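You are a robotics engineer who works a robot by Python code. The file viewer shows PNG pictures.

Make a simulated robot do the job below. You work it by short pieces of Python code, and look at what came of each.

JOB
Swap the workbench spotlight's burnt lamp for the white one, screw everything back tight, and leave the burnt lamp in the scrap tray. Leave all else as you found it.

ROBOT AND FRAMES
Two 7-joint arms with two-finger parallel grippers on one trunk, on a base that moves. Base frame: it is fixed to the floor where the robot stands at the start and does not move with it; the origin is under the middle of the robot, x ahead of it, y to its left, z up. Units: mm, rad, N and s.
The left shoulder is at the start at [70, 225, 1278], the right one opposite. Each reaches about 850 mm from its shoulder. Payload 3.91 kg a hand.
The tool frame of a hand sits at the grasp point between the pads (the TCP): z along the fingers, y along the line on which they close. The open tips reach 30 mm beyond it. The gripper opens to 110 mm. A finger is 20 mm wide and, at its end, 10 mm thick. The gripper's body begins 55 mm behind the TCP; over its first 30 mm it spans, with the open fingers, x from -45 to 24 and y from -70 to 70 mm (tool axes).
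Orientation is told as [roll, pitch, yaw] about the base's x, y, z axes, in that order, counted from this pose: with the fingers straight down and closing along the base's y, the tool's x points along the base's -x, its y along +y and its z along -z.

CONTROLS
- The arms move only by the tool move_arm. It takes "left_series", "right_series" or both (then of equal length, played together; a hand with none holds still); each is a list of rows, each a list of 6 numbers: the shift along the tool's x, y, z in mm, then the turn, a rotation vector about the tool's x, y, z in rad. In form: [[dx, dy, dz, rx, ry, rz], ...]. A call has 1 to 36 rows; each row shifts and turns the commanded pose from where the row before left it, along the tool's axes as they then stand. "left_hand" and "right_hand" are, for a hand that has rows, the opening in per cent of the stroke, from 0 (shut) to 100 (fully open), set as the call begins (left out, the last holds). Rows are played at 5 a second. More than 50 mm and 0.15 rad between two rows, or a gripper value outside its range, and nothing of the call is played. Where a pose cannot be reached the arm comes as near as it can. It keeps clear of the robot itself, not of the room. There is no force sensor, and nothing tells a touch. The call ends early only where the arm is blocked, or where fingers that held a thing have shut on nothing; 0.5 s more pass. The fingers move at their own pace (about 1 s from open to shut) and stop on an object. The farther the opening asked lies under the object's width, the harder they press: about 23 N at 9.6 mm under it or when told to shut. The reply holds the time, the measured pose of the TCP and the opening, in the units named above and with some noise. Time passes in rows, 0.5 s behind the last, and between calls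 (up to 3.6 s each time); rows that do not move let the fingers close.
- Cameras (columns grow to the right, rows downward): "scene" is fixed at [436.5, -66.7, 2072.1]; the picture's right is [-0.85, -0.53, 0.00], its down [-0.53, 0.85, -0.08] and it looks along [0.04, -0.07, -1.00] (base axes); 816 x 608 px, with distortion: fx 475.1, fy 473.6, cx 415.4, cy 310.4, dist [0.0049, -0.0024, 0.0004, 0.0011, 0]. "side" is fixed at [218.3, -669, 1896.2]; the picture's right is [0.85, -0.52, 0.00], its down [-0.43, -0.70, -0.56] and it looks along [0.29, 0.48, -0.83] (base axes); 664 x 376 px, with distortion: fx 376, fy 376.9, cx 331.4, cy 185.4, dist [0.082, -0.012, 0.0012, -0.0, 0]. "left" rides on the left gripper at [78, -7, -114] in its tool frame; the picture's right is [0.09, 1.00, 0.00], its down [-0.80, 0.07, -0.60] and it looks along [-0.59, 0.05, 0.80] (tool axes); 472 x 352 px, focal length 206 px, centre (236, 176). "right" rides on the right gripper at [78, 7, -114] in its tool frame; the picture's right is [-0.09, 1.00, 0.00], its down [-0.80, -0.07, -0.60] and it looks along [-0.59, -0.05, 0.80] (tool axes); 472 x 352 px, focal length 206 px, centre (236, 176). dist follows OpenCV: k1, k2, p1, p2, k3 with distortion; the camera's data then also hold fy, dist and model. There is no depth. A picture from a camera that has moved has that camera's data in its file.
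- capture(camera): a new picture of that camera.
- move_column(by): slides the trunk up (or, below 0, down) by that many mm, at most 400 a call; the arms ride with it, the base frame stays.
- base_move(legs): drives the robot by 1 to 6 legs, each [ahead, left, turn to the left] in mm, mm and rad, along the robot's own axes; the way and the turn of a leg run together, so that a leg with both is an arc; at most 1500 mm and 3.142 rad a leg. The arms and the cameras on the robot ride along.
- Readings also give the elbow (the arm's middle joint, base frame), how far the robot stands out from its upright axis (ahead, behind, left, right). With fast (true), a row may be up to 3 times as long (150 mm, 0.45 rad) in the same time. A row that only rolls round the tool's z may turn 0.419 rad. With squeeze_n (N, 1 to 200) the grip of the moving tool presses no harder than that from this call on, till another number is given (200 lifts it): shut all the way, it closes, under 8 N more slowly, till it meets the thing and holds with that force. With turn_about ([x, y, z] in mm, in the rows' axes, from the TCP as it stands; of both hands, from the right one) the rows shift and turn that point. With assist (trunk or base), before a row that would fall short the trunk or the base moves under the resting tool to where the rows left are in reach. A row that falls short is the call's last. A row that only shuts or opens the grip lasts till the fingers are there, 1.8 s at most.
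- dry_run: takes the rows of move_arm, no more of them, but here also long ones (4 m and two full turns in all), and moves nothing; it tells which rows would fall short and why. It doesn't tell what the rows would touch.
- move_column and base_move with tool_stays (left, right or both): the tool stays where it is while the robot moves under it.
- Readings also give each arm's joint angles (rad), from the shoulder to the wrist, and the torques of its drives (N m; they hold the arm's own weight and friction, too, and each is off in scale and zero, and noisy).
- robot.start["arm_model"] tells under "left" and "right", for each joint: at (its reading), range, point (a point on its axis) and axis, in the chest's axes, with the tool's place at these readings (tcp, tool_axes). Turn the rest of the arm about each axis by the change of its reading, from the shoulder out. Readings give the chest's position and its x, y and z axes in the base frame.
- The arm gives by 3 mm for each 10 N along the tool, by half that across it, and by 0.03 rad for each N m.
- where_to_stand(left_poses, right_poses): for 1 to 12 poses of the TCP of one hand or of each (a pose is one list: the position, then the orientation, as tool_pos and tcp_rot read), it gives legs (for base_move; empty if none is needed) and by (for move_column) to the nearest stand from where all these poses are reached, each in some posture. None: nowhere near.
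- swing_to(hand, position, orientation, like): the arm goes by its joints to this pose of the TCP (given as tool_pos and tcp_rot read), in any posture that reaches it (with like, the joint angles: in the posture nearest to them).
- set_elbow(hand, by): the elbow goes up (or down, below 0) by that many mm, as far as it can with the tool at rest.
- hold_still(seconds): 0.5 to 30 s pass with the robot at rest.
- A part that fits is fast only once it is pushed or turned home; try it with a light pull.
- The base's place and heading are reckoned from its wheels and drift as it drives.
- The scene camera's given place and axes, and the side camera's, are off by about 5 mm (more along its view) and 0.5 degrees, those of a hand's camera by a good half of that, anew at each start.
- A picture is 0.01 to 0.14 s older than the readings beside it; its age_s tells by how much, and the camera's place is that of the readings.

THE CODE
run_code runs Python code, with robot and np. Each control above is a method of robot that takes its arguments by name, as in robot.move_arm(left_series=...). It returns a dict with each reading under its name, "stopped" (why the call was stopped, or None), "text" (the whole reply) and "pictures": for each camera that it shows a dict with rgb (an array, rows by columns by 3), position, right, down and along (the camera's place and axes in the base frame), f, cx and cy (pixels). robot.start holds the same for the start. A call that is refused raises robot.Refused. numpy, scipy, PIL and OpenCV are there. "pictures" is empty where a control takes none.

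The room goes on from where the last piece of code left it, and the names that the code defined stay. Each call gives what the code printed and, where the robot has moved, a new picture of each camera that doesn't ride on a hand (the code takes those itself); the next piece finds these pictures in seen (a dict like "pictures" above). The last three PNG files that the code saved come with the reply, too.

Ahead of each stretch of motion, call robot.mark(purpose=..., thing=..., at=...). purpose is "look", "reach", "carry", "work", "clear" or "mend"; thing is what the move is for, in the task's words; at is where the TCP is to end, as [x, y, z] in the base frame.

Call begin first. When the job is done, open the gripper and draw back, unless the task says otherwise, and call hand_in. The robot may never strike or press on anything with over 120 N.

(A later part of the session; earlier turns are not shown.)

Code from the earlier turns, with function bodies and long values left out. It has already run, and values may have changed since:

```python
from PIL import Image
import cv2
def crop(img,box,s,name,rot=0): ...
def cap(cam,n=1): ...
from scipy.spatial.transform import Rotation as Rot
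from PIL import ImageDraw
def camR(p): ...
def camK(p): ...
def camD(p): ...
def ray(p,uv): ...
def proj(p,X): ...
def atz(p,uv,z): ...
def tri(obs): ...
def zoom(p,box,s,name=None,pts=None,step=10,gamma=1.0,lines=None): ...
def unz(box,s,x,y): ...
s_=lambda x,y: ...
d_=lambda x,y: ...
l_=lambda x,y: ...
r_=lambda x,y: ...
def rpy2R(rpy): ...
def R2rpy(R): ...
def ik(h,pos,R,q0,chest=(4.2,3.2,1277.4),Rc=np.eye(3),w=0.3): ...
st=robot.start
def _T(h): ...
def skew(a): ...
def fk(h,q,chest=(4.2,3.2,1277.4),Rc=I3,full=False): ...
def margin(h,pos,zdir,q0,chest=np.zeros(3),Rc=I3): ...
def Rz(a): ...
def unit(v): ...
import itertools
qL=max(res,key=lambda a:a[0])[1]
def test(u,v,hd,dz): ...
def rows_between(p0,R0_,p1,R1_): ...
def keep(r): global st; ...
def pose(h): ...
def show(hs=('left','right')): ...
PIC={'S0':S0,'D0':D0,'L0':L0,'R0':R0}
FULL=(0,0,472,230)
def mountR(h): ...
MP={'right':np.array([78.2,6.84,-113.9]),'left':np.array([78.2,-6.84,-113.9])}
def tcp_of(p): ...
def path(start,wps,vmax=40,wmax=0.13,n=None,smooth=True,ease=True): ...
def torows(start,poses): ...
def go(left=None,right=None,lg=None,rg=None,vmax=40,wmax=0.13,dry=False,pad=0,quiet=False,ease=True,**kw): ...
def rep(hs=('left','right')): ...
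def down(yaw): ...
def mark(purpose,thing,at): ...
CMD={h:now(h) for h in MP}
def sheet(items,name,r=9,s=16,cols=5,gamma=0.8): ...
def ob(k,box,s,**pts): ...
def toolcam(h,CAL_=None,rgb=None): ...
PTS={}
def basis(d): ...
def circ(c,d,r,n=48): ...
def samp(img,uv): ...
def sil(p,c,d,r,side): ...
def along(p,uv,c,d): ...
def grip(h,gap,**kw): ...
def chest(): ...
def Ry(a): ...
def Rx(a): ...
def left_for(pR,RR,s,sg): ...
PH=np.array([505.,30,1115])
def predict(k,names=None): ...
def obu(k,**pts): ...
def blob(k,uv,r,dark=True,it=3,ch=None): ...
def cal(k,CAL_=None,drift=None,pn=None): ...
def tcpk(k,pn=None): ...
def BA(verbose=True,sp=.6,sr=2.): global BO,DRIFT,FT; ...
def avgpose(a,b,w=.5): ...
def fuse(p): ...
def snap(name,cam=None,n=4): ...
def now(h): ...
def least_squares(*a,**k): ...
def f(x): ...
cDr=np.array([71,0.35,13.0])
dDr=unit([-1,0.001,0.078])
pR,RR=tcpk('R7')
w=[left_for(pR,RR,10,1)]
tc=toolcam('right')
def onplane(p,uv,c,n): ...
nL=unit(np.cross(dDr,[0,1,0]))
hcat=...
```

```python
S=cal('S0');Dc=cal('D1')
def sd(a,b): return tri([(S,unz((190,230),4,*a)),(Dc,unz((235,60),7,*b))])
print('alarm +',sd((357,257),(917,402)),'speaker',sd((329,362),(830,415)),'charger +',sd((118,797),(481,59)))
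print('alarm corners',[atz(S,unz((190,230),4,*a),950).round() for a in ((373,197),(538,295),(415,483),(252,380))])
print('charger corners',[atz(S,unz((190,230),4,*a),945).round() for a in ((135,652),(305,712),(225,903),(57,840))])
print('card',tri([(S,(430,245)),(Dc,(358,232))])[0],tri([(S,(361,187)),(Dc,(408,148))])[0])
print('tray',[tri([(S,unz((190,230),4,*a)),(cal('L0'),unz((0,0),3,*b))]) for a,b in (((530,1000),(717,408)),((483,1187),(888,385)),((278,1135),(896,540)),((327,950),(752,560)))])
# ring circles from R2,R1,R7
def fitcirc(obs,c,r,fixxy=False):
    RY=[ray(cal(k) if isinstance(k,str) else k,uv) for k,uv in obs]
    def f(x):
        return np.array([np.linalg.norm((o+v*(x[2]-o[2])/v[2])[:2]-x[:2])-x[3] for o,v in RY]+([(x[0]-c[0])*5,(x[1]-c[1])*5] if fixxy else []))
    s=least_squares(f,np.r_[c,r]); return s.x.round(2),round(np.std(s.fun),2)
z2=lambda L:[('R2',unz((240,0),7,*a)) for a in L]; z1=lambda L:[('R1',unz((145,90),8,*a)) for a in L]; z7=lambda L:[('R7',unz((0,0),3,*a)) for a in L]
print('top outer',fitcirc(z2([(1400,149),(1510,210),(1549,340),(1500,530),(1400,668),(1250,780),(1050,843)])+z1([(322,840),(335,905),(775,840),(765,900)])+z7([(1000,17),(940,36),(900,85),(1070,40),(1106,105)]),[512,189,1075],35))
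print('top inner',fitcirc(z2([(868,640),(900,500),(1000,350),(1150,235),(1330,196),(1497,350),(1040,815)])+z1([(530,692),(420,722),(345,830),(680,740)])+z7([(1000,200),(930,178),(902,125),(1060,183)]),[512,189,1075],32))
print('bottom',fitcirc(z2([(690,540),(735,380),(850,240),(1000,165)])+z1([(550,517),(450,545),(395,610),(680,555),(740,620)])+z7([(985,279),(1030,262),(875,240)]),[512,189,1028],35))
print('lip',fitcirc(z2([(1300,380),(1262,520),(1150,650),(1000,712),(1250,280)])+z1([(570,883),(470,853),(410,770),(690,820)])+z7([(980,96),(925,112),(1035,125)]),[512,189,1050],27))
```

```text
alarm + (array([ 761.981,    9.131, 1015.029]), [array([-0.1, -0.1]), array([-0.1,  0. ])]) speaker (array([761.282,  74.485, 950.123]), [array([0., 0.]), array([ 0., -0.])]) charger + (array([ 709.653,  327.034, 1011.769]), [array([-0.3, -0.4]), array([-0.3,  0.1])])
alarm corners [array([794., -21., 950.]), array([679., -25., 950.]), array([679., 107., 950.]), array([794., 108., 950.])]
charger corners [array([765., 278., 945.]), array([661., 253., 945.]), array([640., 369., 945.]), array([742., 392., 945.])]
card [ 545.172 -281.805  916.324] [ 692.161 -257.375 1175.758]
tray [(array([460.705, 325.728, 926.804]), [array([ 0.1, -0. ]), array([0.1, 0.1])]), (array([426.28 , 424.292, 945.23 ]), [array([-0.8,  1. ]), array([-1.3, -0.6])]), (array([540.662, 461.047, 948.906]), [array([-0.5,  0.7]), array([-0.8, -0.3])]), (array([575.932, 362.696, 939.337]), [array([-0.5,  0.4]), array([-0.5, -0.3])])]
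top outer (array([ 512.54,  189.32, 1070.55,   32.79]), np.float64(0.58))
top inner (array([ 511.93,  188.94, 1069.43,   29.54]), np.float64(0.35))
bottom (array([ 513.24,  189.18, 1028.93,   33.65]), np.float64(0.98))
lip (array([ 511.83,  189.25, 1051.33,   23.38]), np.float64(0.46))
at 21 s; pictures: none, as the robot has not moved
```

```python
CEN=np.array([512.05,189.35]); EAR=unit((PTS['B']-PTS['A'])*[1,1,0]); NRM=np.array([EAR[1],-EAR[0],0]); print(EAR,np.arctan2(NRM[1],NRM[0]))
def handpts(h,gap):
    P=[]
    for s in (1,-1):
        for z in (30,10,-10,-30,-55):
            for x in (-10,10):
                for t in (0,10 if z>5 else 15): P.append((x,s*(gap/2+t),z))
    for z in (-55,-85,-110):
        for x in (-45,-10,26):
            for y in (-72,-36,0,36,72): P.append((x,y,z))
    for z in (-135,-165,-190,-225):
        for a in np.linspace(0,6.28,9)[:-1]: P.append((48*np.cos(a),48*np.sin(a),z))
    for d in itertools.product((-24,24),repeat=3): P.append(np.array([90,MP[h][1],-130])+d)
    return np.array(P,float)
def dbox(P,c,half,yaw):
    q=np.abs((P-c)@Rz(yaw))-half; return np.linalg.norm(np.maximum(q,0),axis=1)+np.minimum(q.max(1),0)
def dcyl(P,c,r,top):
    a=np.linalg.norm(P[:,:2]-np.array(c)[:2],axis=1)-r; b=P[:,2]-top; return np.hypot(np.maximum(a,0),np.maximum(b,0))+np.minimum(np.maximum(a,b),0)
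OBST={'bench':lambda P:dbox(P,[765,-170,460],[255,680,467],.2),'alarm':lambda P:dbox(P,[737,42,935],[60,68,17],0),'alarmpost':lambda P:dbox(P,[752,9,970],[28,35,48],0),
 'charger':lambda P:dbox(P,[702,323,935],[55,62,15],.2),'chpost':lambda P:dbox(P,[700,325,970],[28,35,45],.2),'card':lambda P:dbox(P,[670,-480,1050],[85,215,130],.17),
 'white':lambda P:dcyl(P,PTS['W'],26,977),'spot':lambda P:dcyl(P,CEN,34,1071),'ears':lambda P:dbox(P,[*CEN,1025],[10,62,10],.196),'tray':lambda P:dbox(P,[500,392,935],[62,54,14],.3)}
def clear(h,p,R,gap,skip=()):
    P=handpts(h,gap)@R.T+p; return min((float(f(P).min()),n) for n,f in OBST.items() if n not in skip)
def leftvol(P,s):
    r=np.linalg.norm(P[:,:2]-s[:2],axis=1); z=P[:,2]-s[2]; o=[]
    for rr,z0 in ((4,0),(35,90),(90,220),(122,270)): o.append(np.hypot(np.maximum(r-rr,0),np.maximum(z0-z,0)))
    return np.min(o)
def search_obs(sc,gap=20,N=40000,seed=0,azr=(-180,180)):
    rng=np.random.default_rng(seed); tc=toolcam('right'); HP=handpts('right',gap); C,RC=chest(); out=[]
    for i in range(N):
        az=np.radians(rng.uniform(*azr)); el=np.radians(rng.uniform(12,40)); D=rng.uniform(90,200)
        v=-np.array([np.cos(az)*np.cos(el),np.sin(az)*np.cos(el),np.sin(el)]); cp=sc-v*D
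        uv=(rng.uniform(70,400),rng.uniform(40,160))
        if uv[1]>105 and abs(uv[0]-233)<70: continue
        vt=camR(tc).T@unit([(uv[0]-236)/206,(uv[1]-176)/206,1])
        ax=np.cross(vt,v); R=(Rot.from_rotvec(v*rng.uniform(0,6.283))*Rot.from_rotvec(unit(ax)*np.arccos(vt@v))).as_matrix()
        if R[2,2]>0.05: continue
        p=cp-R@tc['position']; wr=RC.T@(p-190*R[:,2]-C); dw=np.linalg.norm(wr-[66,-227,0])
        if not(340<dw<630) or wr[1]>110: continue
        P=HP@R.T+p
        if leftvol(P,sc)<30: continue
        cl=min(float(f(P).min()) for f in OBST.values())
        if cl<22: continue
        out.append((D,np.degrees(az),np.degrees(el),uv,p,R,cl))
    out.sort(key=lambda a:a[0]); res=[]
    for D,az,el,uv,p,R,cl in out:
        m,q=max([margin('right',p,R[:,2],np.array(q0),C,RC) for q0 in (st['right_joint angles'],[.9,.6,-.8,1.9,-.9,0])],key=lambda a:a[0])
        if m<.22: continue
        q7,e=min([ik('right',p,R,np.r_[q,a],C,RC,w=.05) for a in (-2,0,2)],key=lambda a:a[1]+np.abs(a[0][:6]-q).sum())
        res.append((D,az,el,uv,p,R,cl,m,q7))
        print(len(res)-1,'D %.0f az %.0f el %.0f'%(D,az,el),np.round(uv),p.round(),'z',R[:,2].round(2),'x',R[:,0].round(2),'cl %.0f m %.2f'%(cl,m),q7.round(2))
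        if len(res)>24: break
    return res
resA=search_obs(PTS['A'],N=25000); print(); resB=search_obs(PTS['B'],N=25000)
```

```text
[-0.195  0.981  0.   ] 0.1958844953285041
0 D 92 az -149 el 35 [150.  89.] [ 574.   97. 1025.] z [ 0.85  0.5  -0.17] x [-0.38  0.8   0.46] cl 24 m 0.32 [-0.25  0.54 -0.37  2.19  0.12 -0.39  2.42]
1 D 98 az -79 el 35 [374.  52.] [ 436.  129. 1043.] z [-0.38  0.92 -0.12] x [0.74 0.38 0.56] cl 31 m 0.60 [ 0.44  0.98 -0.7   1.91 -0.92  0.75 -1.61]
2 D 99 az -54 el 25 [308.  72.] [ 458.  119. 1046.] z [-0.52  0.85 -0.1 ] x [0.78 0.51 0.36] cl 24 m 0.76 [ 0.92  1.01 -1.22  1.74 -0.82  1.02 -1.4 ]
3 D 102 az -69 el 18 [187.  61.] [ 465.  122. 1006.] z [-0.18  0.86 -0.48] x [0.93 0.3  0.2 ] cl 23 m 0.52 [ 0.44  0.98 -0.62  1.99 -1.03  0.31 -1.12]
4 D 108 az -57 el 34 [114.  45.] [489.  76. 992.] z [-0.18  0.48 -0.86] x [0.77 0.61 0.18] cl 28 m 0.53 [ 1.62  1.01 -1.81  1.98 -0.99  0.31 -1.08]
5 D 109 az -102 el 36 [387.  46.] [ 440.  114. 1000.] z [-0.32  0.89 -0.34] x [0.29 0.43 0.86] cl 25 m 0.58 [ 0.57  1.08 -0.89  1.94 -0.86  0.6  -2.14]
6 D 110 az -70 el 34 [382.  89.] [ 445.  107. 1044.] z [-0.58  0.81 -0.03] x [0.54 0.41 0.73] cl 22 m 0.79 [ 1.05  1.02 -1.44  1.72 -0.71  1.17 -1.85]
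7 D 113 az -55 el 30 [364.  74.] [ 458.  111. 1077.] z [-0.53  0.85  0.02] x [0.81 0.5  0.31] cl 38 m 0.75 [ 0.82  1.   -1.07  1.74 -0.86  1.12 -1.32]
8 D 119 az -74 el 35 [145.  51.] [480.  87. 998.] z [ 0.   0.6 -0.8] x [0.87 0.39 0.3 ] cl 33 m 0.38 [ 0.94  1.13 -1.08  2.13 -1.05  0.03 -1.01]
9 D 120 az -50 el 38 [314.  63.] [ 466.   99. 1056.] z [-0.58  0.75 -0.31] x [0.67 0.66 0.34] cl 38 m 0.75 [ 1.4   1.02 -1.67  1.75 -0.82  1.05 -1.39]
10 D 121 az -114 el 38 [348.  92.] [521.  81. 986.] z [-0.16  0.6  -0.78] x [-0.8   0.38  0.46] cl 22 m 0.64 [ 2.03  0.87 -2.46  1.91 -0.41  0.5  -2.83]
11 D 122 az -81 el 22 [323.  64.] [ 453.  125. 1058.] z [-0.13  0.99  0.  ] x [0.91 0.12 0.39] cl 22 m 0.52 [ 0.    0.72 -0.16  1.98 -1.04  0.56 -1.45]
12 D 122 az -106 el 29 [365.  90.] [ 448.  123. 1005.] z [-0.22  0.96 -0.16] x [0.17 0.2  0.96] cl 25 m 0.61 [ 0.38  1.07 -0.8   1.93 -0.65  0.66 -2.31]
13 D 122 az -40 el 32 [311.  49.] [ 477.   81. 1055.] z [-0.74  0.62 -0.25] x [0.54 0.77 0.33] cl 31 m 0.55 [ 1.6   0.8  -1.96  1.51 -1.03  1.36 -1.74]
14 D 123 az -120 el 39 [173.  81.] [ 564.   98. 1025.] z [ 0.5   0.8  -0.34] x [-0.56  0.59  0.58] cl 23 m 0.44 [-0.04  0.07  0.28  2.05 -1.26 -0.45  2.72]
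15 D 123 az -91 el 34 [372.  63.] [ 436.  120. 1045.] z [-0.25  0.96 -0.11] x [0.67 0.25 0.69] cl 38 m 0.52 [ 0.14  0.9  -0.36  1.99 -0.98  0.62 -1.78]
16 D 124 az -121 el 37 [221.  70.] [ 540.   94. 1003.] z [ 0.42  0.79 -0.45] x [-0.41  0.61  0.68] cl 25 m 0.41 [-0.05  0.13  0.26  2.07 -1.36 -0.49  2.99]
17 D 125 az 5 el 38 [116. 102.] [576. 119. 990.] z [-0.46  0.35 -0.81] x [-0.18  0.86  0.48] cl 28 m 0.42 [ 1.83  0.41 -2.26  1.29 -0.88  0.99 -2.24]
18 D 125 az -56 el 36 [398.  54.] [ 455.   79. 1070.] z [-0.72  0.69 -0.06] x [0.57 0.64 0.52] cl 36 m 0.61 [ 1.41  0.94 -1.75  1.61 -0.95  1.39 -1.8 ]
19 D 128 az -54 el 23 [99. 61.] [502.  66. 991.] z [-0.24  0.56 -0.79] x [0.8  0.58 0.17] cl 22 m 0.61 [ 1.62  1.04 -1.86  1.9  -0.92  0.46 -1.13]
20 D 129 az -36 el 23 [301.  50.] [ 488.   86. 1074.] z [-0.74  0.66 -0.14] x [0.66 0.75 0.04] cl 39 m 0.55 [ 1.54  0.79 -1.86  1.44 -1.12  1.44 -1.48]
21 D 129 az -93 el 38 [125.  48.] [ 597.  131. 1069.] z [ 0.09  0.97 -0.22] x [-0.98  0.12  0.15] cl 30 m 0.77 [ 0.48  0.79 -0.45  1.71 -0.91  0.37  2.46]
22 D 129 az -61 el 37 [399. 101.] [ 454.  101. 1083.] z [-0.56  0.83  0.04] x [0.71 0.45 0.54] cl 39 m 0.75 [ 0.89  1.04 -1.16  1.75 -0.82  1.19 -1.58]
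23 D 130 az -48 el 26 [320.  85.] [ 479.   94. 1063.] z [-0.61  0.79 -0.04] x [0.71 0.56 0.42] cl 22 m 0.72 [ 1.16  0.96 -1.46  1.59 -0.9   1.27 -1.58]
24 D 130 az -119 el 35 [389. 133.] [ 442.  123. 1006.] z [-0.24  0.93 -0.28] x [-0.08  0.27  0.96] cl 29 m 0.55 [ 0.63  1.15 -1.06  1.99 -0.6   0.6  -2.46]

0 D 93 az -162 el 32 [332.  60.] [ 507.  316. 1052.] z [ 0.95  0.28 -0.16] x [ 0.31 -0.9   0.31] cl 34 m 0.32 [ 1.5   0.06 -2.09  1.85  0.07 -1.68  0.12]
1 D 94 az -124 el 23 [187.  80.] [471. 271. 990.] z [ 0.68  0.54 -0.5 ] x [ 0.74 -0.51  0.44] cl 27 m 0.41 [ 1.59  0.34 -2.13  2.1  -0.26 -1.15  0.08]
2 D 95 az -130 el 28 [179.  47.] [456. 270. 987.] z [ 0.61  0.49 -0.62] x [ 0.79 -0.47  0.41] cl 24 m 0.42 [ 1.41  0.37 -1.84  2.1  -0.76 -1.09  0.26]
3 D 96 az -173 el 39 [356.  55.] [ 513.  321. 1050.] z [ 0.96  0.19 -0.21] x [ 0.27 -0.88  0.4 ] cl 33 m 0.29 [ 1.38  0.07 -1.95  1.79 -0.02 -1.71 -0.03]
4 D 100 az -150 el 37 [316.  61.] [ 475.  308. 1031.] z [ 0.8   0.52 -0.29] x [ 0.59 -0.62  0.52] cl 34 m 0.48 [ 1.65  0.12 -2.13  2.02 -0.38 -1.4   0.31]
5 D 102 az -131 el 17 [150.  42.] [448. 280. 997.] z [ 0.59  0.55 -0.59] x [ 0.75 -0.65  0.14] cl 23 m 0.39 [ 1.88  0.09 -2.19  2.12 -0.65 -0.93  1.06]
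6 D 102 az -168 el 36 [389.  68.] [ 492.  326. 1052.] z [ 0.92  0.39 -0.05] x [ 0.35 -0.74  0.57] cl 27 m 0.39 [ 0.32  0.03 -1.37  1.75  1.21 -0.43 -2.26]
7 D 108 az -132 el 30 [338.  54.] [ 450.  297. 1052.] z [ 0.63  0.77 -0.11] x [ 0.73 -0.54  0.42] cl 28 m 0.42 [ 1.02  0.5  -1.97  2.1   0.96 -0.69 -1.36]
8 D 108 az -44 el 14 [303.  43.] [ 555.  285. 1005.] z [-0.67  0.56 -0.49] x [-0.61 -0.79 -0.07] cl 22 m 0.50 [ 1.55  0.09 -2.06  0.84 -0.68  1.32  2.05]
9 D 109 az -139 el 28 [304.  54.] [ 465.  299. 1051.] z [ 0.77  0.61 -0.19] x [ 0.64 -0.72  0.29] cl 39 m 0.34 [ 1.85 -0.14 -2.2   2.05 -1.08 -1.4   1.51]
10 D 111 az 168 el 33 [382.  75.] [ 487.  321. 1006.] z [ 0.93  0.3  -0.22] x [ 0.3  -0.28  0.91] cl 25 m 0.35 [ 1.39  0.03 -2.04  1.8  -0.3  -1.66 -0.47]
11 D 111 az -131 el 35 [383.  70.] [ 440.  297. 1059.] z [ 0.52  0.85 -0.04] x [ 0.72 -0.42  0.55] cl 22 m 0.41 [ 1.11  0.56 -2.05  2.11  0.89 -0.53 -1.39]
12 D 112 az -165 el 26 [375.  44.] [ 470.  323. 1049.] z [0.88 0.47 0.03] x [ 0.36 -0.72  0.59] cl 36 m 0.47 [ 0.31  0.11 -1.43  1.8   1.17 -0.33 -2.21]
13 D 113 az -178 el 38 [325.  52.] [460. 290. 993.] z [ 0.81  0.35 -0.46] x [ 0.52 -0.08  0.85] cl 27 m 0.48 [ 1.27  0.24 -2.04  1.99  0.44 -1.53 -1.38]
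14 D 116 az -41 el 22 [237.  41.] [ 553.  283. 1019.] z [-0.74  0.56 -0.37] x [-0.64 -0.75  0.14] cl 27 m 0.49 [ 1.51  0.05 -2.07  0.72 -0.68  1.51  2.23]
15 D 118 az -151 el 26 [230.  47.] [ 459.  283. 1009.] z [ 0.83  0.36 -0.43] x [ 0.56 -0.66  0.5 ] cl 34 m 0.46 [ 1.26  0.29 -1.85  2.05 -0.34 -1.54 -0.07]
16 D 118 az 175 el 29 [314.  46.] [470. 293. 988.] z [ 0.92  0.2  -0.33] x [ 0.37 -0.19  0.91] cl 26 m 0.27 [ 1.34  0.06 -2.13  1.85  0.33 -1.74 -1.07]
17 D 120 az -152 el 27 [166.  43.] [449. 272. 993.] z [ 0.75  0.21 -0.63] x [ 0.56 -0.71  0.43] cl 29 m 0.35 [ 0.83  0.31 -1.47  2.03 -0.25 -1.66 -0.48]
18 D 120 az -163 el 34 [268.  62.] [ 480.  299. 1035.] z [ 0.89  0.18 -0.41] x [ 0.35 -0.85  0.39] cl 34 m 0.27 [ 1.17  0.18 -1.74  1.92 -0.1  -1.74 -0.19]
19 D 122 az -167 el 33 [305.  58.] [455. 279. 997.] z [ 0.82  0.44 -0.36] x [ 0.44 -0.1   0.89] cl 29 m 0.49 [ 1.41  0.15 -1.96  2.02 -0.9  -1.52 -0.07]
20 D 123 az -158 el 23 [277.  75.] [ 476.  293. 1037.] z [ 0.95  0.27 -0.17] x [ 0.32 -0.83  0.46] cl 29 m 0.23 [ 1.5   0.05 -2.14  1.94  0.02 -1.78  0.04]
21 D 126 az -144 el 30 [116.  46.] [428. 261. 998.] z [ 0.52  0.23 -0.82] x [ 0.64 -0.74  0.21] cl 33 m 0.31 [ 2.03 -0.14 -2.07  2.03 -1.09 -0.39  1.56]
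22 D 128 az 179 el 24 [368.  74.] [ 460.  308. 1000.] z [ 0.88  0.45 -0.14] x [ 0.21 -0.11  0.97] cl 23 m 0.49 [ 0.49  0.17 -1.66  1.78  1.35 -0.6  -2.84]
23 D 129 az -150 el 39 [376.  68.] [ 468.  306. 1085.] z [ 0.85  0.51 -0.12] x [ 0.51 -0.79  0.35] cl 49 m 0.48 [ 0.2   0.11 -1.27  2.03  1.05 -0.54 -2.16]
24 D 130 az 170 el 33 [363.  53.] [ 462.  316. 1006.] z [ 0.91  0.28 -0.31] x [ 0.38 -0.23  0.9 ] cl 35 m 0.32 [ 1.38  0.03 -2.12  1.87  0.32 -1.69 -1.03]
at 21 s; pictures: none, as the robot has not moved
```

```python
from scipy.spatial.distance import cdist
def frame(z,x):
    z=unit(z); x=np.array(x,float); x=unit(x-z*(x@z)); return np.c_[x,np.cross(z,x),z]
TIP=np.array([0,4.,168])
def drvpts(): return np.array([[TIP[0]*(z+8)/176,TIP[1]*(z+8)/176,z] for z in range(-20,171,6)]),np.array([17 if z<78 else 3 for z in range(-20,171,6)])
def densify(h,gap):
    P=handpts(h,gap); return P
def check(L,R,lg=30,rg=60,skipR=(),verbose=True,drv=True):
    o=[]; dp,dr=drvpts()
    for i,((pl,Rl),(pr,Rr)) in enumerate(zip(L,R)):
        A=handpts('left',lg)@Rl.T+pl; B=handpts('right',rg)@Rr.T+pr; D=dp@Rl.T+pl
        o.append((cdist(A,B).min(),(cdist(D,B)-dr[:,None]).min(),min((f(D)-dr).min() for f in OBST.values()),clear('left',pl,Rl,lg)[0],clear('right',pr,Rr,rg,skipR)[0]))
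    o=np.array(o)
    if verbose:
        for n,c in zip(('hand-hand','driver-right','driver-room','left-room','right-room'),o.T): print(n,c.round().astype(int).tolist())
    return o
def padto(L,n,start,lead=0): return ([start]*lead+L+[L[-1] if L else start]*n)[:n]
def play(L=None,R=None,lg=None,rg=None,dry=False,quiet=False,**kw):
    W={h:w for h,w in (('left',L),('right',R)) if w is not None}
    a={h+'_series':torows(CMD[h],w) for h,w in W.items()}
    if dry:
        r=robot.dry_run(**a); print(r['text']); return 'every row is in reach' in r['text']
    if lg is not None: a['left_hand']=float(lg/1.1)
    if rg is not None: a['right_hand']=float(rg/1.1)
    r=keep(robot.move_arm(**a,**kw))
    for h,w in W.items(): CMD[h]=(np.array(w[-1][0],float),w[-1][1])
    if r['stopped']: print('STOPPED',r['text'])
    if not quiet: rep(list(W))
    return r
C,RC=chest(); A_=PTS['A']
pa=A_+[0,0,168+16]; m,q=margin('left',pa,[0,0,-1],qL,C,RC); y0=R2rpy(fk('left',np.r_[q,0],C,RC)[1])[2]; print(m,q,'yaw at q7=0',y0)
pl,Rl=CMD['left']; pr,Rr=CMD['right']
yawA=y0-2.5; RA=down(yawA); pa=A_+[0,0,16]-RA@TIP
OBSA=(np.array([497.,70,995]),frame([-.2,.52,-.83],[.78,.6,.18]))
print(clear('right',*OBSA,20),proj(toolcam('right'),[OBSA[1].T@(A_+[0,0,z]-OBSA[0]) for z in (0,16,30)]))
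y1=R2rpy(Rl)[2]; yawA_u=y1+((yawA-y1)%(2*np.pi))-2*np.pi; print(y1,yawA_u)
Lp=path(CMD['left'],[(pl-45*Rl[:,2],Rl@Rz(.25)),([495,122,1222],Rot.from_rotvec(.6*Rot.from_matrix(down(y1)@Rl.T).as_rotvec()).as_matrix()@Rl@Rz(.9)),(pa+[0,0,10],down(y1-1.9)),(pa,RA)],wmax=.135)
Rp=path(CMD['right'],[(pr-50*Rr[:,2],Rr),([535,-45,1110],Rr@Rz(.3)),([505,-5,1040],avgpose((pr,Rr),OBSA,.7)[1]),OBSA],vmax=20,wmax=.09)
n=max(len(Lp),len(Rp)); print(len(Lp),len(Rp)); Lp=padto(Lp,n,CMD['left']); Rp=padto(Rp,n,CMD['right'])
check(Lp,Rp); play(Lp,Rp,dry=True)
```

```text
0.2745617093157331 [ 2.428 -0.127 -2.057  1.341 -1.192  0.959] yaw at q7=0 -2.815256868644834
(30.725456845455483, 'bench') [[111.146  53.697]
 [ 70.502  51.26 ]
 [ 23.51   48.442]]
-2.526602168892827 -5.315256868644834
24 21
hand-hand [35, 49, 66, 81, 95, 103, 110, 108, 107, 111, 111, 108, 107, 108, 108, 102, 93, 89, 90, 88, 87, 86, 84, 83]
driver-right [14, 14, 25, 38, 47, 59, 72, 81, 86, 88, 92, 97, 98, 101, 98, 91, 83, 77, 67, 54, 49, 49, 50, 50]
driver-room [71, 82, 92, 92, 89, 83, 71, 58, 49, 44, 39, 34, 29, 25, 23, 21, 17, 17, 16, 16, 15, 15, 14, 14]
left-room [89, 91, 96, 99, 101, 104, 108, 113, 117, 118, 119, 121, 122, 124, 125, 127, 126, 125, 123, 121, 120, 118, 117, 117]
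right-room [89, 102, 120, 131, 116, 98, 83, 80, 80, 78, 71, 64, 57, 50, 44, 38, 34, 34, 30, 23, 20, 20, 20, 20]
every row is in reach
at 21 s; pictures: scene, side
```

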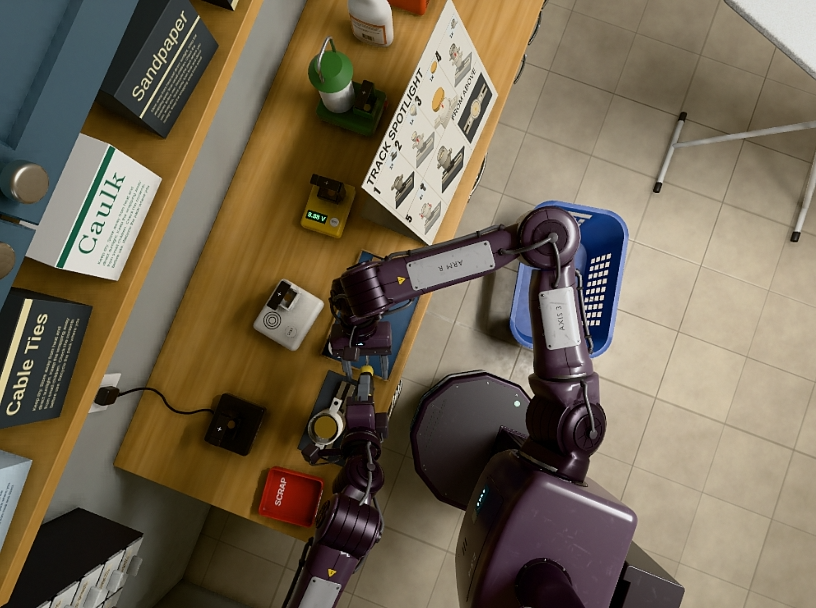

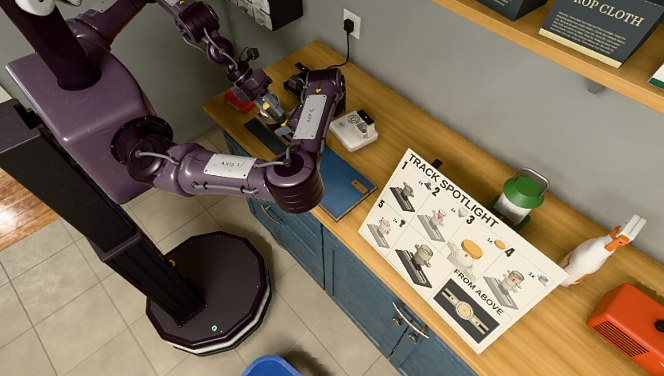

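```python
mark('carry','screwdriver',pa)
r=play(Lp,Rp)
print([l for l in r['text'].split('\n') if 'allow' in l])
snap('R11');snap('L11');snap('S11');snap('D11')
def tipw(k=None):
    p,R=now('left') if k is None else tcpk(k); return p+R@TIP
zoom(PIC['R11'],FULL,3,'a.png',step=20)
zoom(PIC['R11'],(20,10,160,100),10,'b.png',pts=proj(cal('R11'),[A_,tipw()]),gamma=.6)
zoom(PIC['L11'],(195,65,275,140),12,'c.png',pts=proj(cal('L11'),[A_,tipw()]),gamma=.7)
```

```text
t 26.3 stopped None chest [57.5, 119.9, 1279.0]
left [524.2, 135.6, 1218.2] [0.007, -0.001, 0.967] gap 29.5 q [2.571, -0.176, -2.232, 1.415, -0.827, 1.094, -2.264] tq [14.07, 8.07, 2.85, -8.19, -0.04, 0.08, 0.04]
right [496.1, 71.7, 996.0] [-0.564, 0.188, -2.483] gap 60.1 q [1.724, 1.026, -1.95, 1.967, -0.887, 0.396, -1.082] tq [15.4, -0.57, 8.6, 0.3, 0.87, 0.56, -0.09]
   left cam-derived [ 524.17  135.44 1218.88] [ 0.007 -0.001  0.969] err [-1.23 -1.11  1.26] [4.6 5.7 0.6] mrad
   right cam-derived [496.34  72.29 995.63] [-0.564  0.187 -2.484] err [-0.66  2.29  0.63] [-0.1 -0.4  5.1] mrad
["left joints allow a turn about the tool's z of: [1.222, -5.585]", "right joints allow a turn about the tool's z of: [4.189, -2.094]"]
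at 26 s; pictures: scene, side, a.png, b.png, c.png
```

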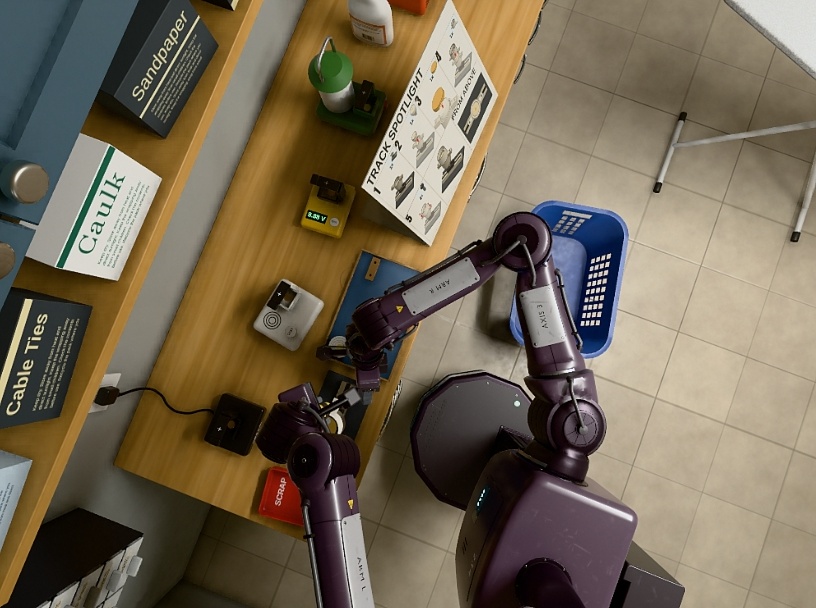

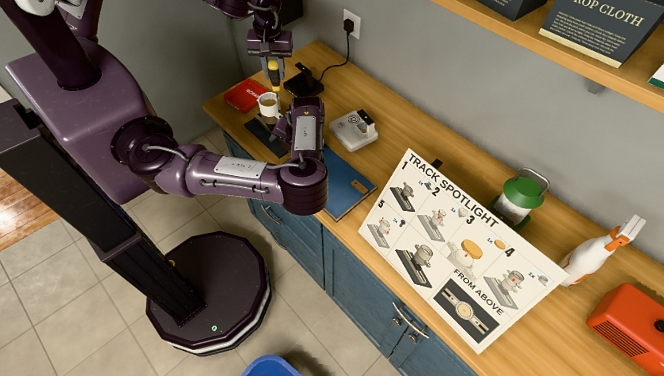

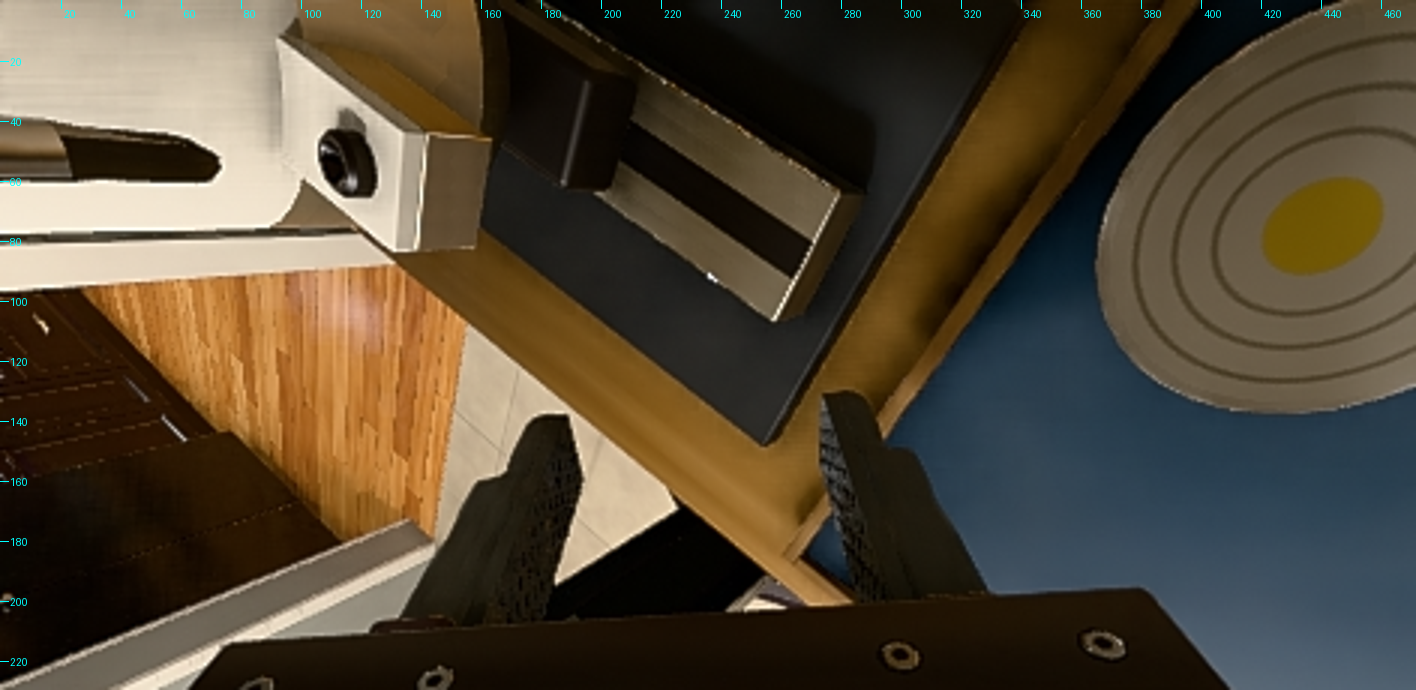

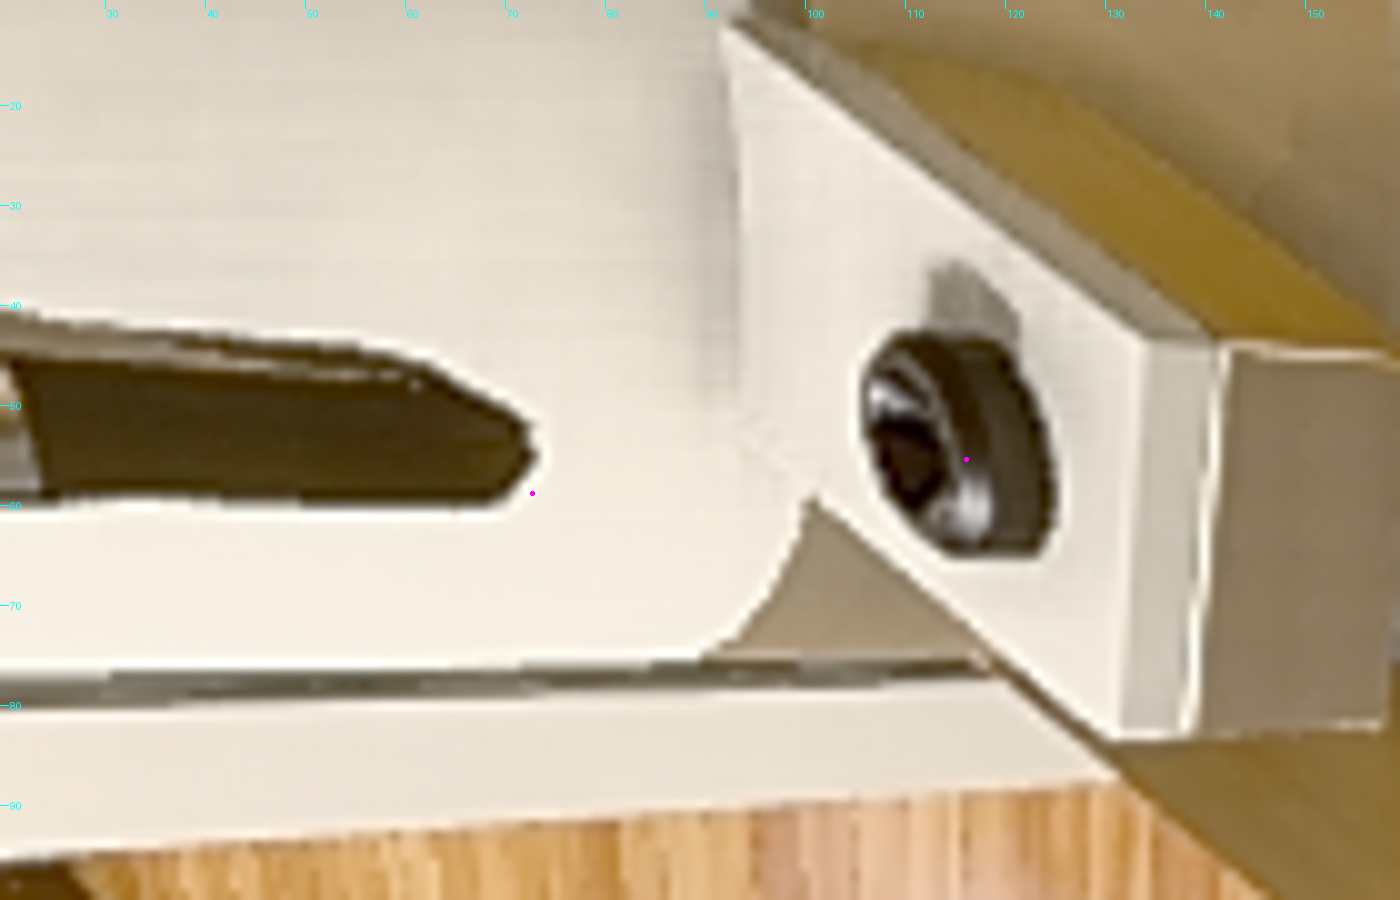

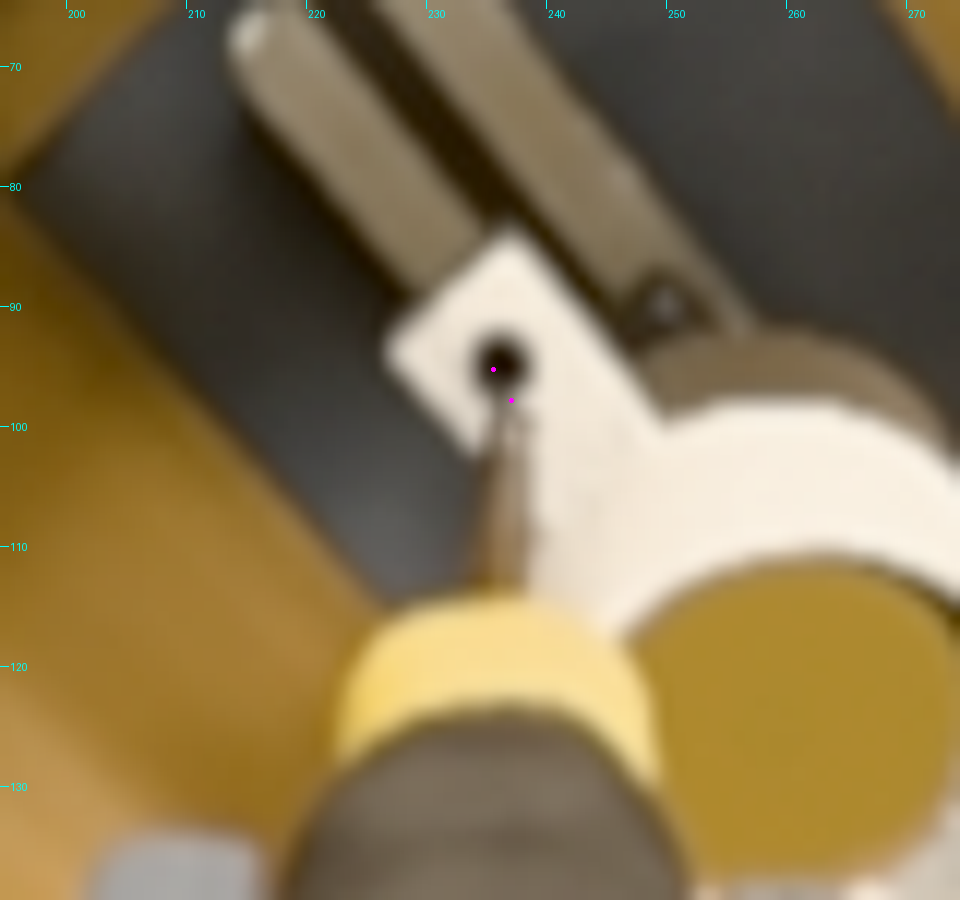

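```python
def rect(p,c,ex,ey,hx,hy,s,gamma=.6,pts=None,grid=2):
    """orthographic resample of the plane through c; ex right, ey up; hx=(lo,hi)"""
    xs=np.arange(hx[0],hx[1],1/s); ys=np.arange(hy[1],hy[0],-1/s); X,Y=np.meshgrid(xs,ys)
    W=np.array(c)+X.reshape(-1,1)*ex+Y.reshape(-1,1)*np.array(ey); uv=proj(p,W).astype(np.float32).reshape(*X.shape,2)
    img=(255*(p['rgb']/255.)**gamma).astype(np.uint8); im=Image.fromarray(cv2.remap(img,uv[...,0],uv[...,1],cv2.INTER_CUBIC)); d=ImageDraw.Draw(im)
    for x in range(int(np.ceil(hx[0]/grid))*grid,int(hx[1]),grid): d.line([((x-hx[0])*s,0),((x-hx[0])*s,7)],fill=(0,200,255)); d.text(((x-hx[0])*s+2,7),str(x),fill=(0,200,255))
    for y in range(int(np.ceil(hy[0]/grid))*grid,int(hy[1]),grid): d.line([(0,(hy[1]-y)*s),(7,(hy[1]-y)*s)],fill=(0,200,255)); d.text((9,(hy[1]-y)*s-5),str(y),fill=(0,200,255))
    for x,y in (pts or []): d.ellipse([(x-hx[0])*s-2,(hy[1]-y)*s-2,(x-hx[0])*s+2,(hy[1]-y)*s+2],fill=(255,0,255))
    return im
def sideax(p,c):
    v=unit((np.array(c)-p['position'])*[1,1,0]); return np.cross(v,[0,0,1]),v
def sidev(k,c,hx=(-12,12),hy=(-12,30),s=25,gamma=.6,pts=None):
    p=cal(k); ex,v=sideax(p,c); return rect(p,c,ex,[0,0,1],hx,hy,s,gamma,pts=pts if pts is not None else [(0,z) for z in range(-10,40,5)])
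snap('R11',n=16)
p=cal('R11'); print(p['position'],sideax(p,A_),np.degrees(np.arcsin(unit(p['position']-A_)[2])))
hcat([sidev('R11',A_,hy=(-10,40),gamma=.45),rect(p,A_+[0,0,1.6],np.array([1,0,0]),[0,1,0],(-8,8),(-8,8),45,gamma=.45)],'a.png')
```

```text
[ 581.675   55.518 1094.487] (array([ 0.813,  0.582, -0.   ]), array([-0.582,  0.813, -0.   ])) 30.724359619845217
at 26 s; pictures: a.png
```

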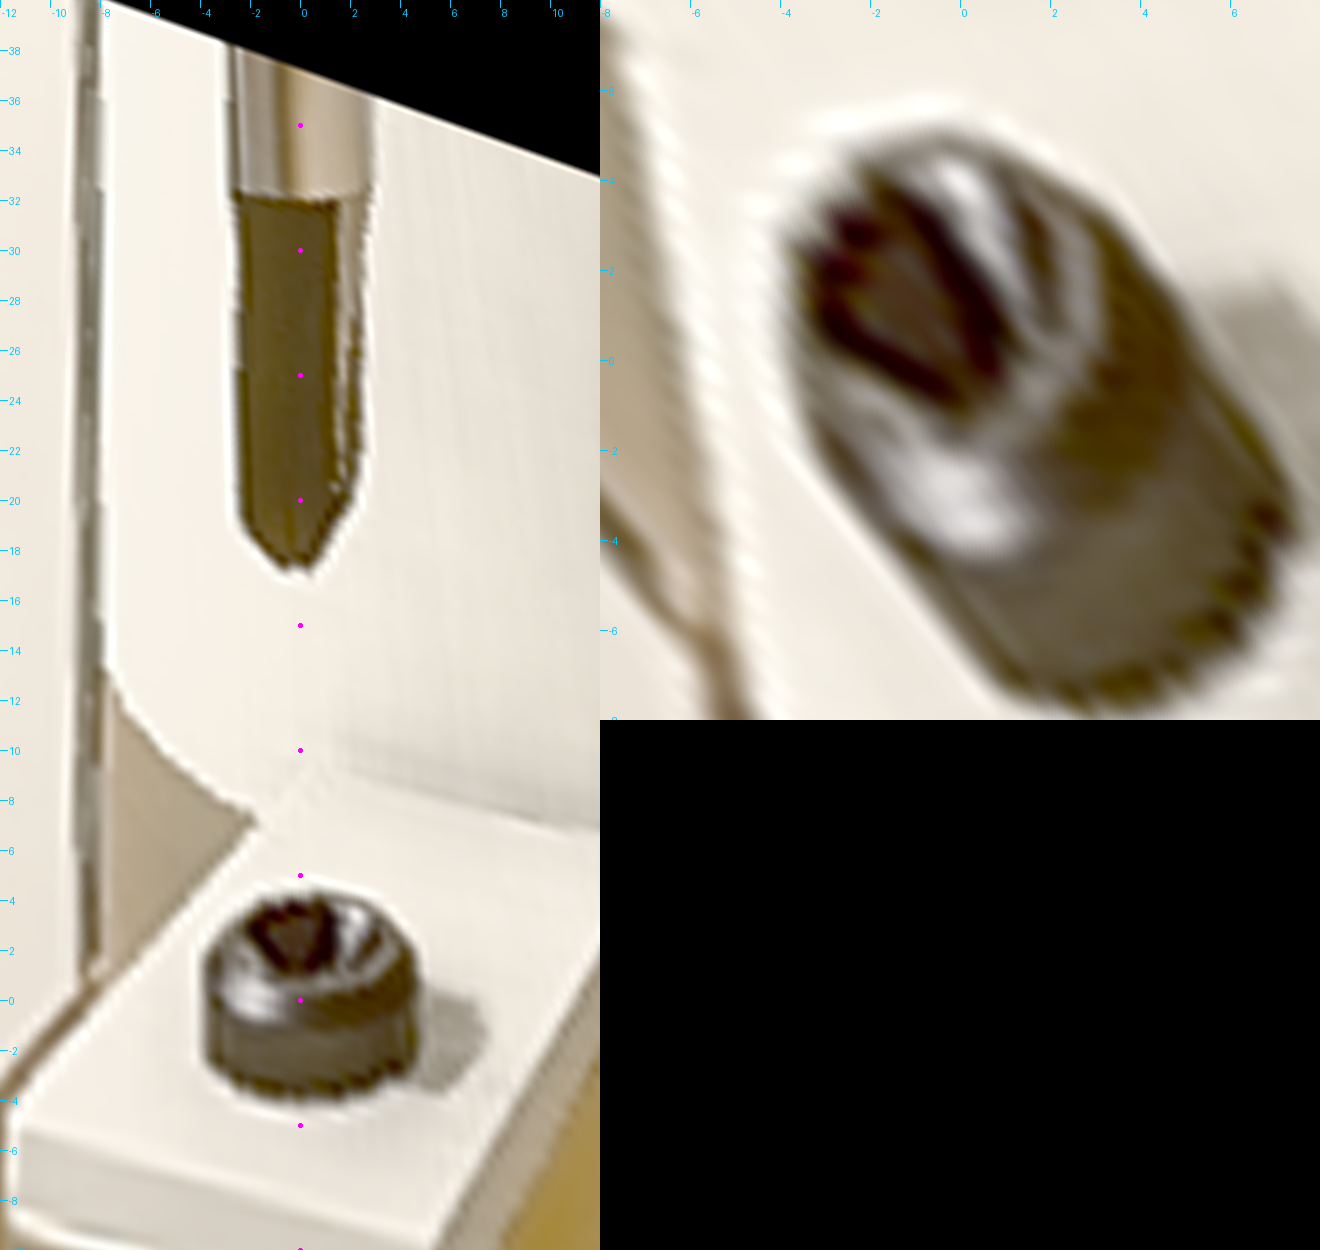

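```python
def sideuv(k,c,x,z):
    p=cal(k); ex,v=sideax(p,c); return proj(p,np.array(c)+x*ex+[0,0,z])[0]
uvS=blob('L11',(236.2,94.8),4); print(uvS)
Sx=tri([(cal('R11'),sideuv('R11',A_,.45,.3)),(cal('L11'),uvS)]); print('screw',Sx)
for k in ('L9','L10','L11'):
    im=PIC[k]['rgb'].astype(float); bl=(im[...,2]-im[...,0]) if k!='L11' else im.mean(2)
    o=[]
    for v in range(96,115):
        row=bl[v,230:244]; bg=np.linspace(row[:2].mean(),row[-2:].mean(),14); w=np.clip(bg-row,0,None); o.append((v,round(float((w*np.arange(230,244)).sum()/max(w.sum(),1e-6)),1),int(w.sum())))
    print(k,o)
for v in (98,98.5,99):
    Tx=tri([(cal('R11'),sideuv('R11',A_,-.15,17.2)),(cal('L11'),(237.0,v))]); p,R=tcpk('L11'); print('tip',Tx,'rel',Tx[0]-Sx[0],'tool',R.T@(Tx[0]-p))
```

```text
[236.266  95.436]
screw (array([ 521.702,  139.729, 1033.255]), [array([0.3, 0.7]), array([-0.1,  0.2])])
L9 [(96, 235.8, 2), (97, 236.4, 9), (98, 237.6, 39), (99, 237.5, 92), (100, 237.5, 136), (101, 237.4, 149), (102, 237.2, 131), (103, 236.9, 94), (104, 236.7, 41), (105, 236.2, 11), (106, 236.0, 5), (107, 237.2, 5), (108, 236.2, 2), (109, 234.8, 1), (110, 239.8, 3), (111, 239.0, 4), (112, 238.2, 6), (113, 238.6, 8), (114, 238.5, 12)]
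L10 [(96, 236.9, 2), (97, 235.3, 2), (98, 235.9, 19), (99, 236.6, 43), (100, 237.0, 82), (101, 237.6, 132), (102, 237.7, 177), (103, 237.8, 219), (104, 237.9, 242), (105, 237.9, 257), (106, 237.9, 265), (107, 237.8, 274), (108, 237.8, 290), (109, 237.8, 299), (110, 237.8, 305), (111, 237.9, 319), (112, 237.9, 324), (113, 237.6, 354), (114, 237.4, 394)]
L11 [(96, 236.2, 902), (97, 236.1, 574), (98, 235.8, 268), (99, 235.9, 169), (100, 236.4, 115), (101, 235.5, 75), (102, 235.1, 178), (103, 234.9, 328), (104, 234.9, 349), (105, 234.8, 320), (106, 234.8, 310), (107, 234.8, 307), (108, 235.1, 327), (109, 235.3, 352), (110, 235.3, 352), (111, 235.2, 330), (112, 235.1, 334), (113, 235.1, 330), (114, 234.8, 159)]
tip (array([ 520.783,  139.244, 1050.131]), [array([1.2, 2.1]), array([-0.2,  0.5])]) rel [-0.92  -0.485 16.876] tool [ -1.118   3.714 168.784]
tip (array([ 520.878,  139.608, 1050.119]), [array([0.7, 1.2]), array([-0.1,  0.3])]) rel [-0.825 -0.121 16.864] tool [ -1.472   3.842 168.798]
tip (array([ 520.973,  139.972, 1050.108]), [array([0.2, 0.3]), array([-0. ,  0.1])]) rel [-0.729  0.243 16.854] tool [ -1.826   3.97  168.809]
at 26 s; pictures: none, as the robot has not moved
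```

```python
TIP=np.array([-1.6,3.7,168.8]); DAX=unit(TIP-[0,0,-8])
def RAL():
    ax=np.cross(DAX,[0,0,1]); return Rot.from_rotvec(unit(ax)*np.arccos(DAX[2])).as_matrix()
def dpose(t,yaw):
    R=down(yaw)@RAL(); return np.array(t,float)-R@TIP,R
def ctip(): return CMD['left'][0]+CMD['left'][1]@TIP
YAW=yawA
t=ctip()+[0.6,-0.1,-13.0]; print(t)
mark('reach','screw',dpose(t,YAW)[0])
go(left=[dpose(t,YAW)],vmax=6)
snap('R12',n=6);snap('L12')
hcat([sidev('R12',A_,hy=(-10,30),gamma=.5),zoom(PIC['L12'],(215,75,260,125),16,gamma=1.3)],'a.png')
```

```text
[ 523.867  139.868 1035.824]
t 27.6 stopped None chest [57.4, 120.1, 1278.6]
left [523.7, 140.0, 1204.8] [-0.015, 0.01, 0.969] gap 29.5 q [2.531, -0.126, -2.192, 1.461, -0.857, 1.012, -2.269] tq [13.82, 7.9, 3.61, -7.97, 0.09, 0.0, 0.04]
   left cam-derived [ 523.37  139.89 1205.25] [-0.015  0.011  0.969] err [-0.59  0.18  0.58] [1.8 5.9 1.4] mrad
at 28 s; pictures: scene, side, a.png
```

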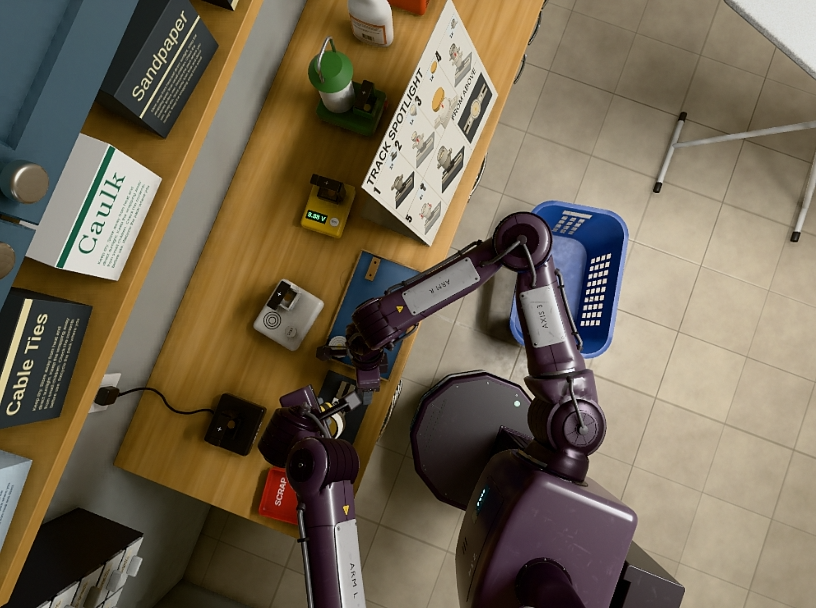

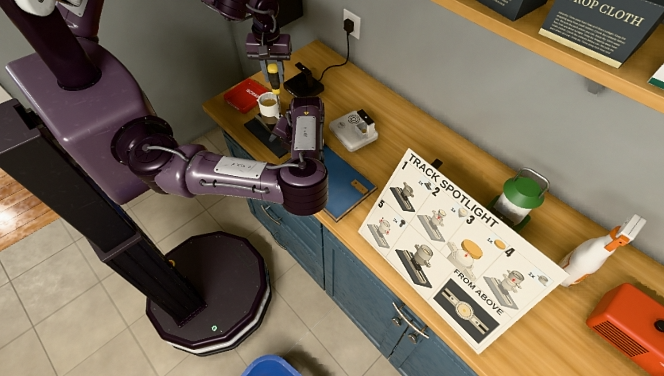

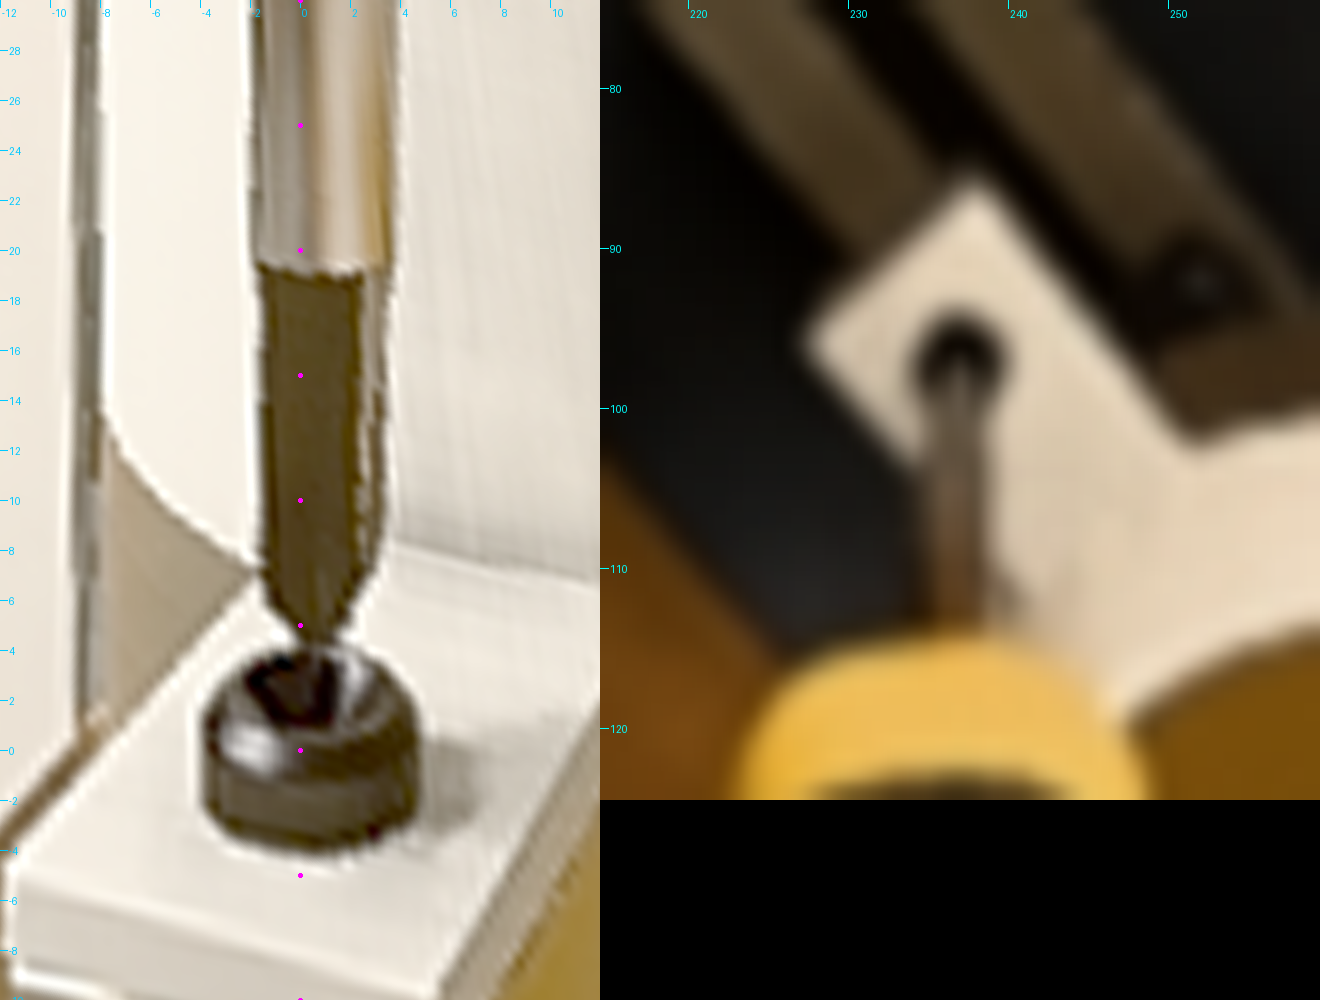

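```python
t=ctip()+[-0.1,-0.1,-6.5]; print(t)
mark('work','screw',dpose(t,YAW)[0])
go(left=[dpose(t,YAW)],vmax=4)
snap('R13',n=6);snap('L13')
hcat([sidev('R13',A_,hy=(-10,30),gamma=.5),zoom(PIC['L13'],(215,75,260,125),16,gamma=1.3)],'a.png')
```

```text
[ 523.767  139.768 1029.324]
t 28.5 stopped None chest [56.4, 122.5, 1277.2]
left [523.3, 139.4, 1202.3] [-0.021, 0.009, 0.968] gap 29.5 q [2.522, -0.122, -2.192, 1.468, -0.853, 1.0, -2.264] tq [11.45, 6.44, 2.8, -5.69, 0.08, -0.11, 0.05]
   left cam-derived [ 523.09  139.11 1201.8 ] [-0.02   0.011  0.968] err [-0.77 -0.5   3.63] [-0.8  2.   0.3] mrad
at 29 s; pictures: scene, side, a.png
```

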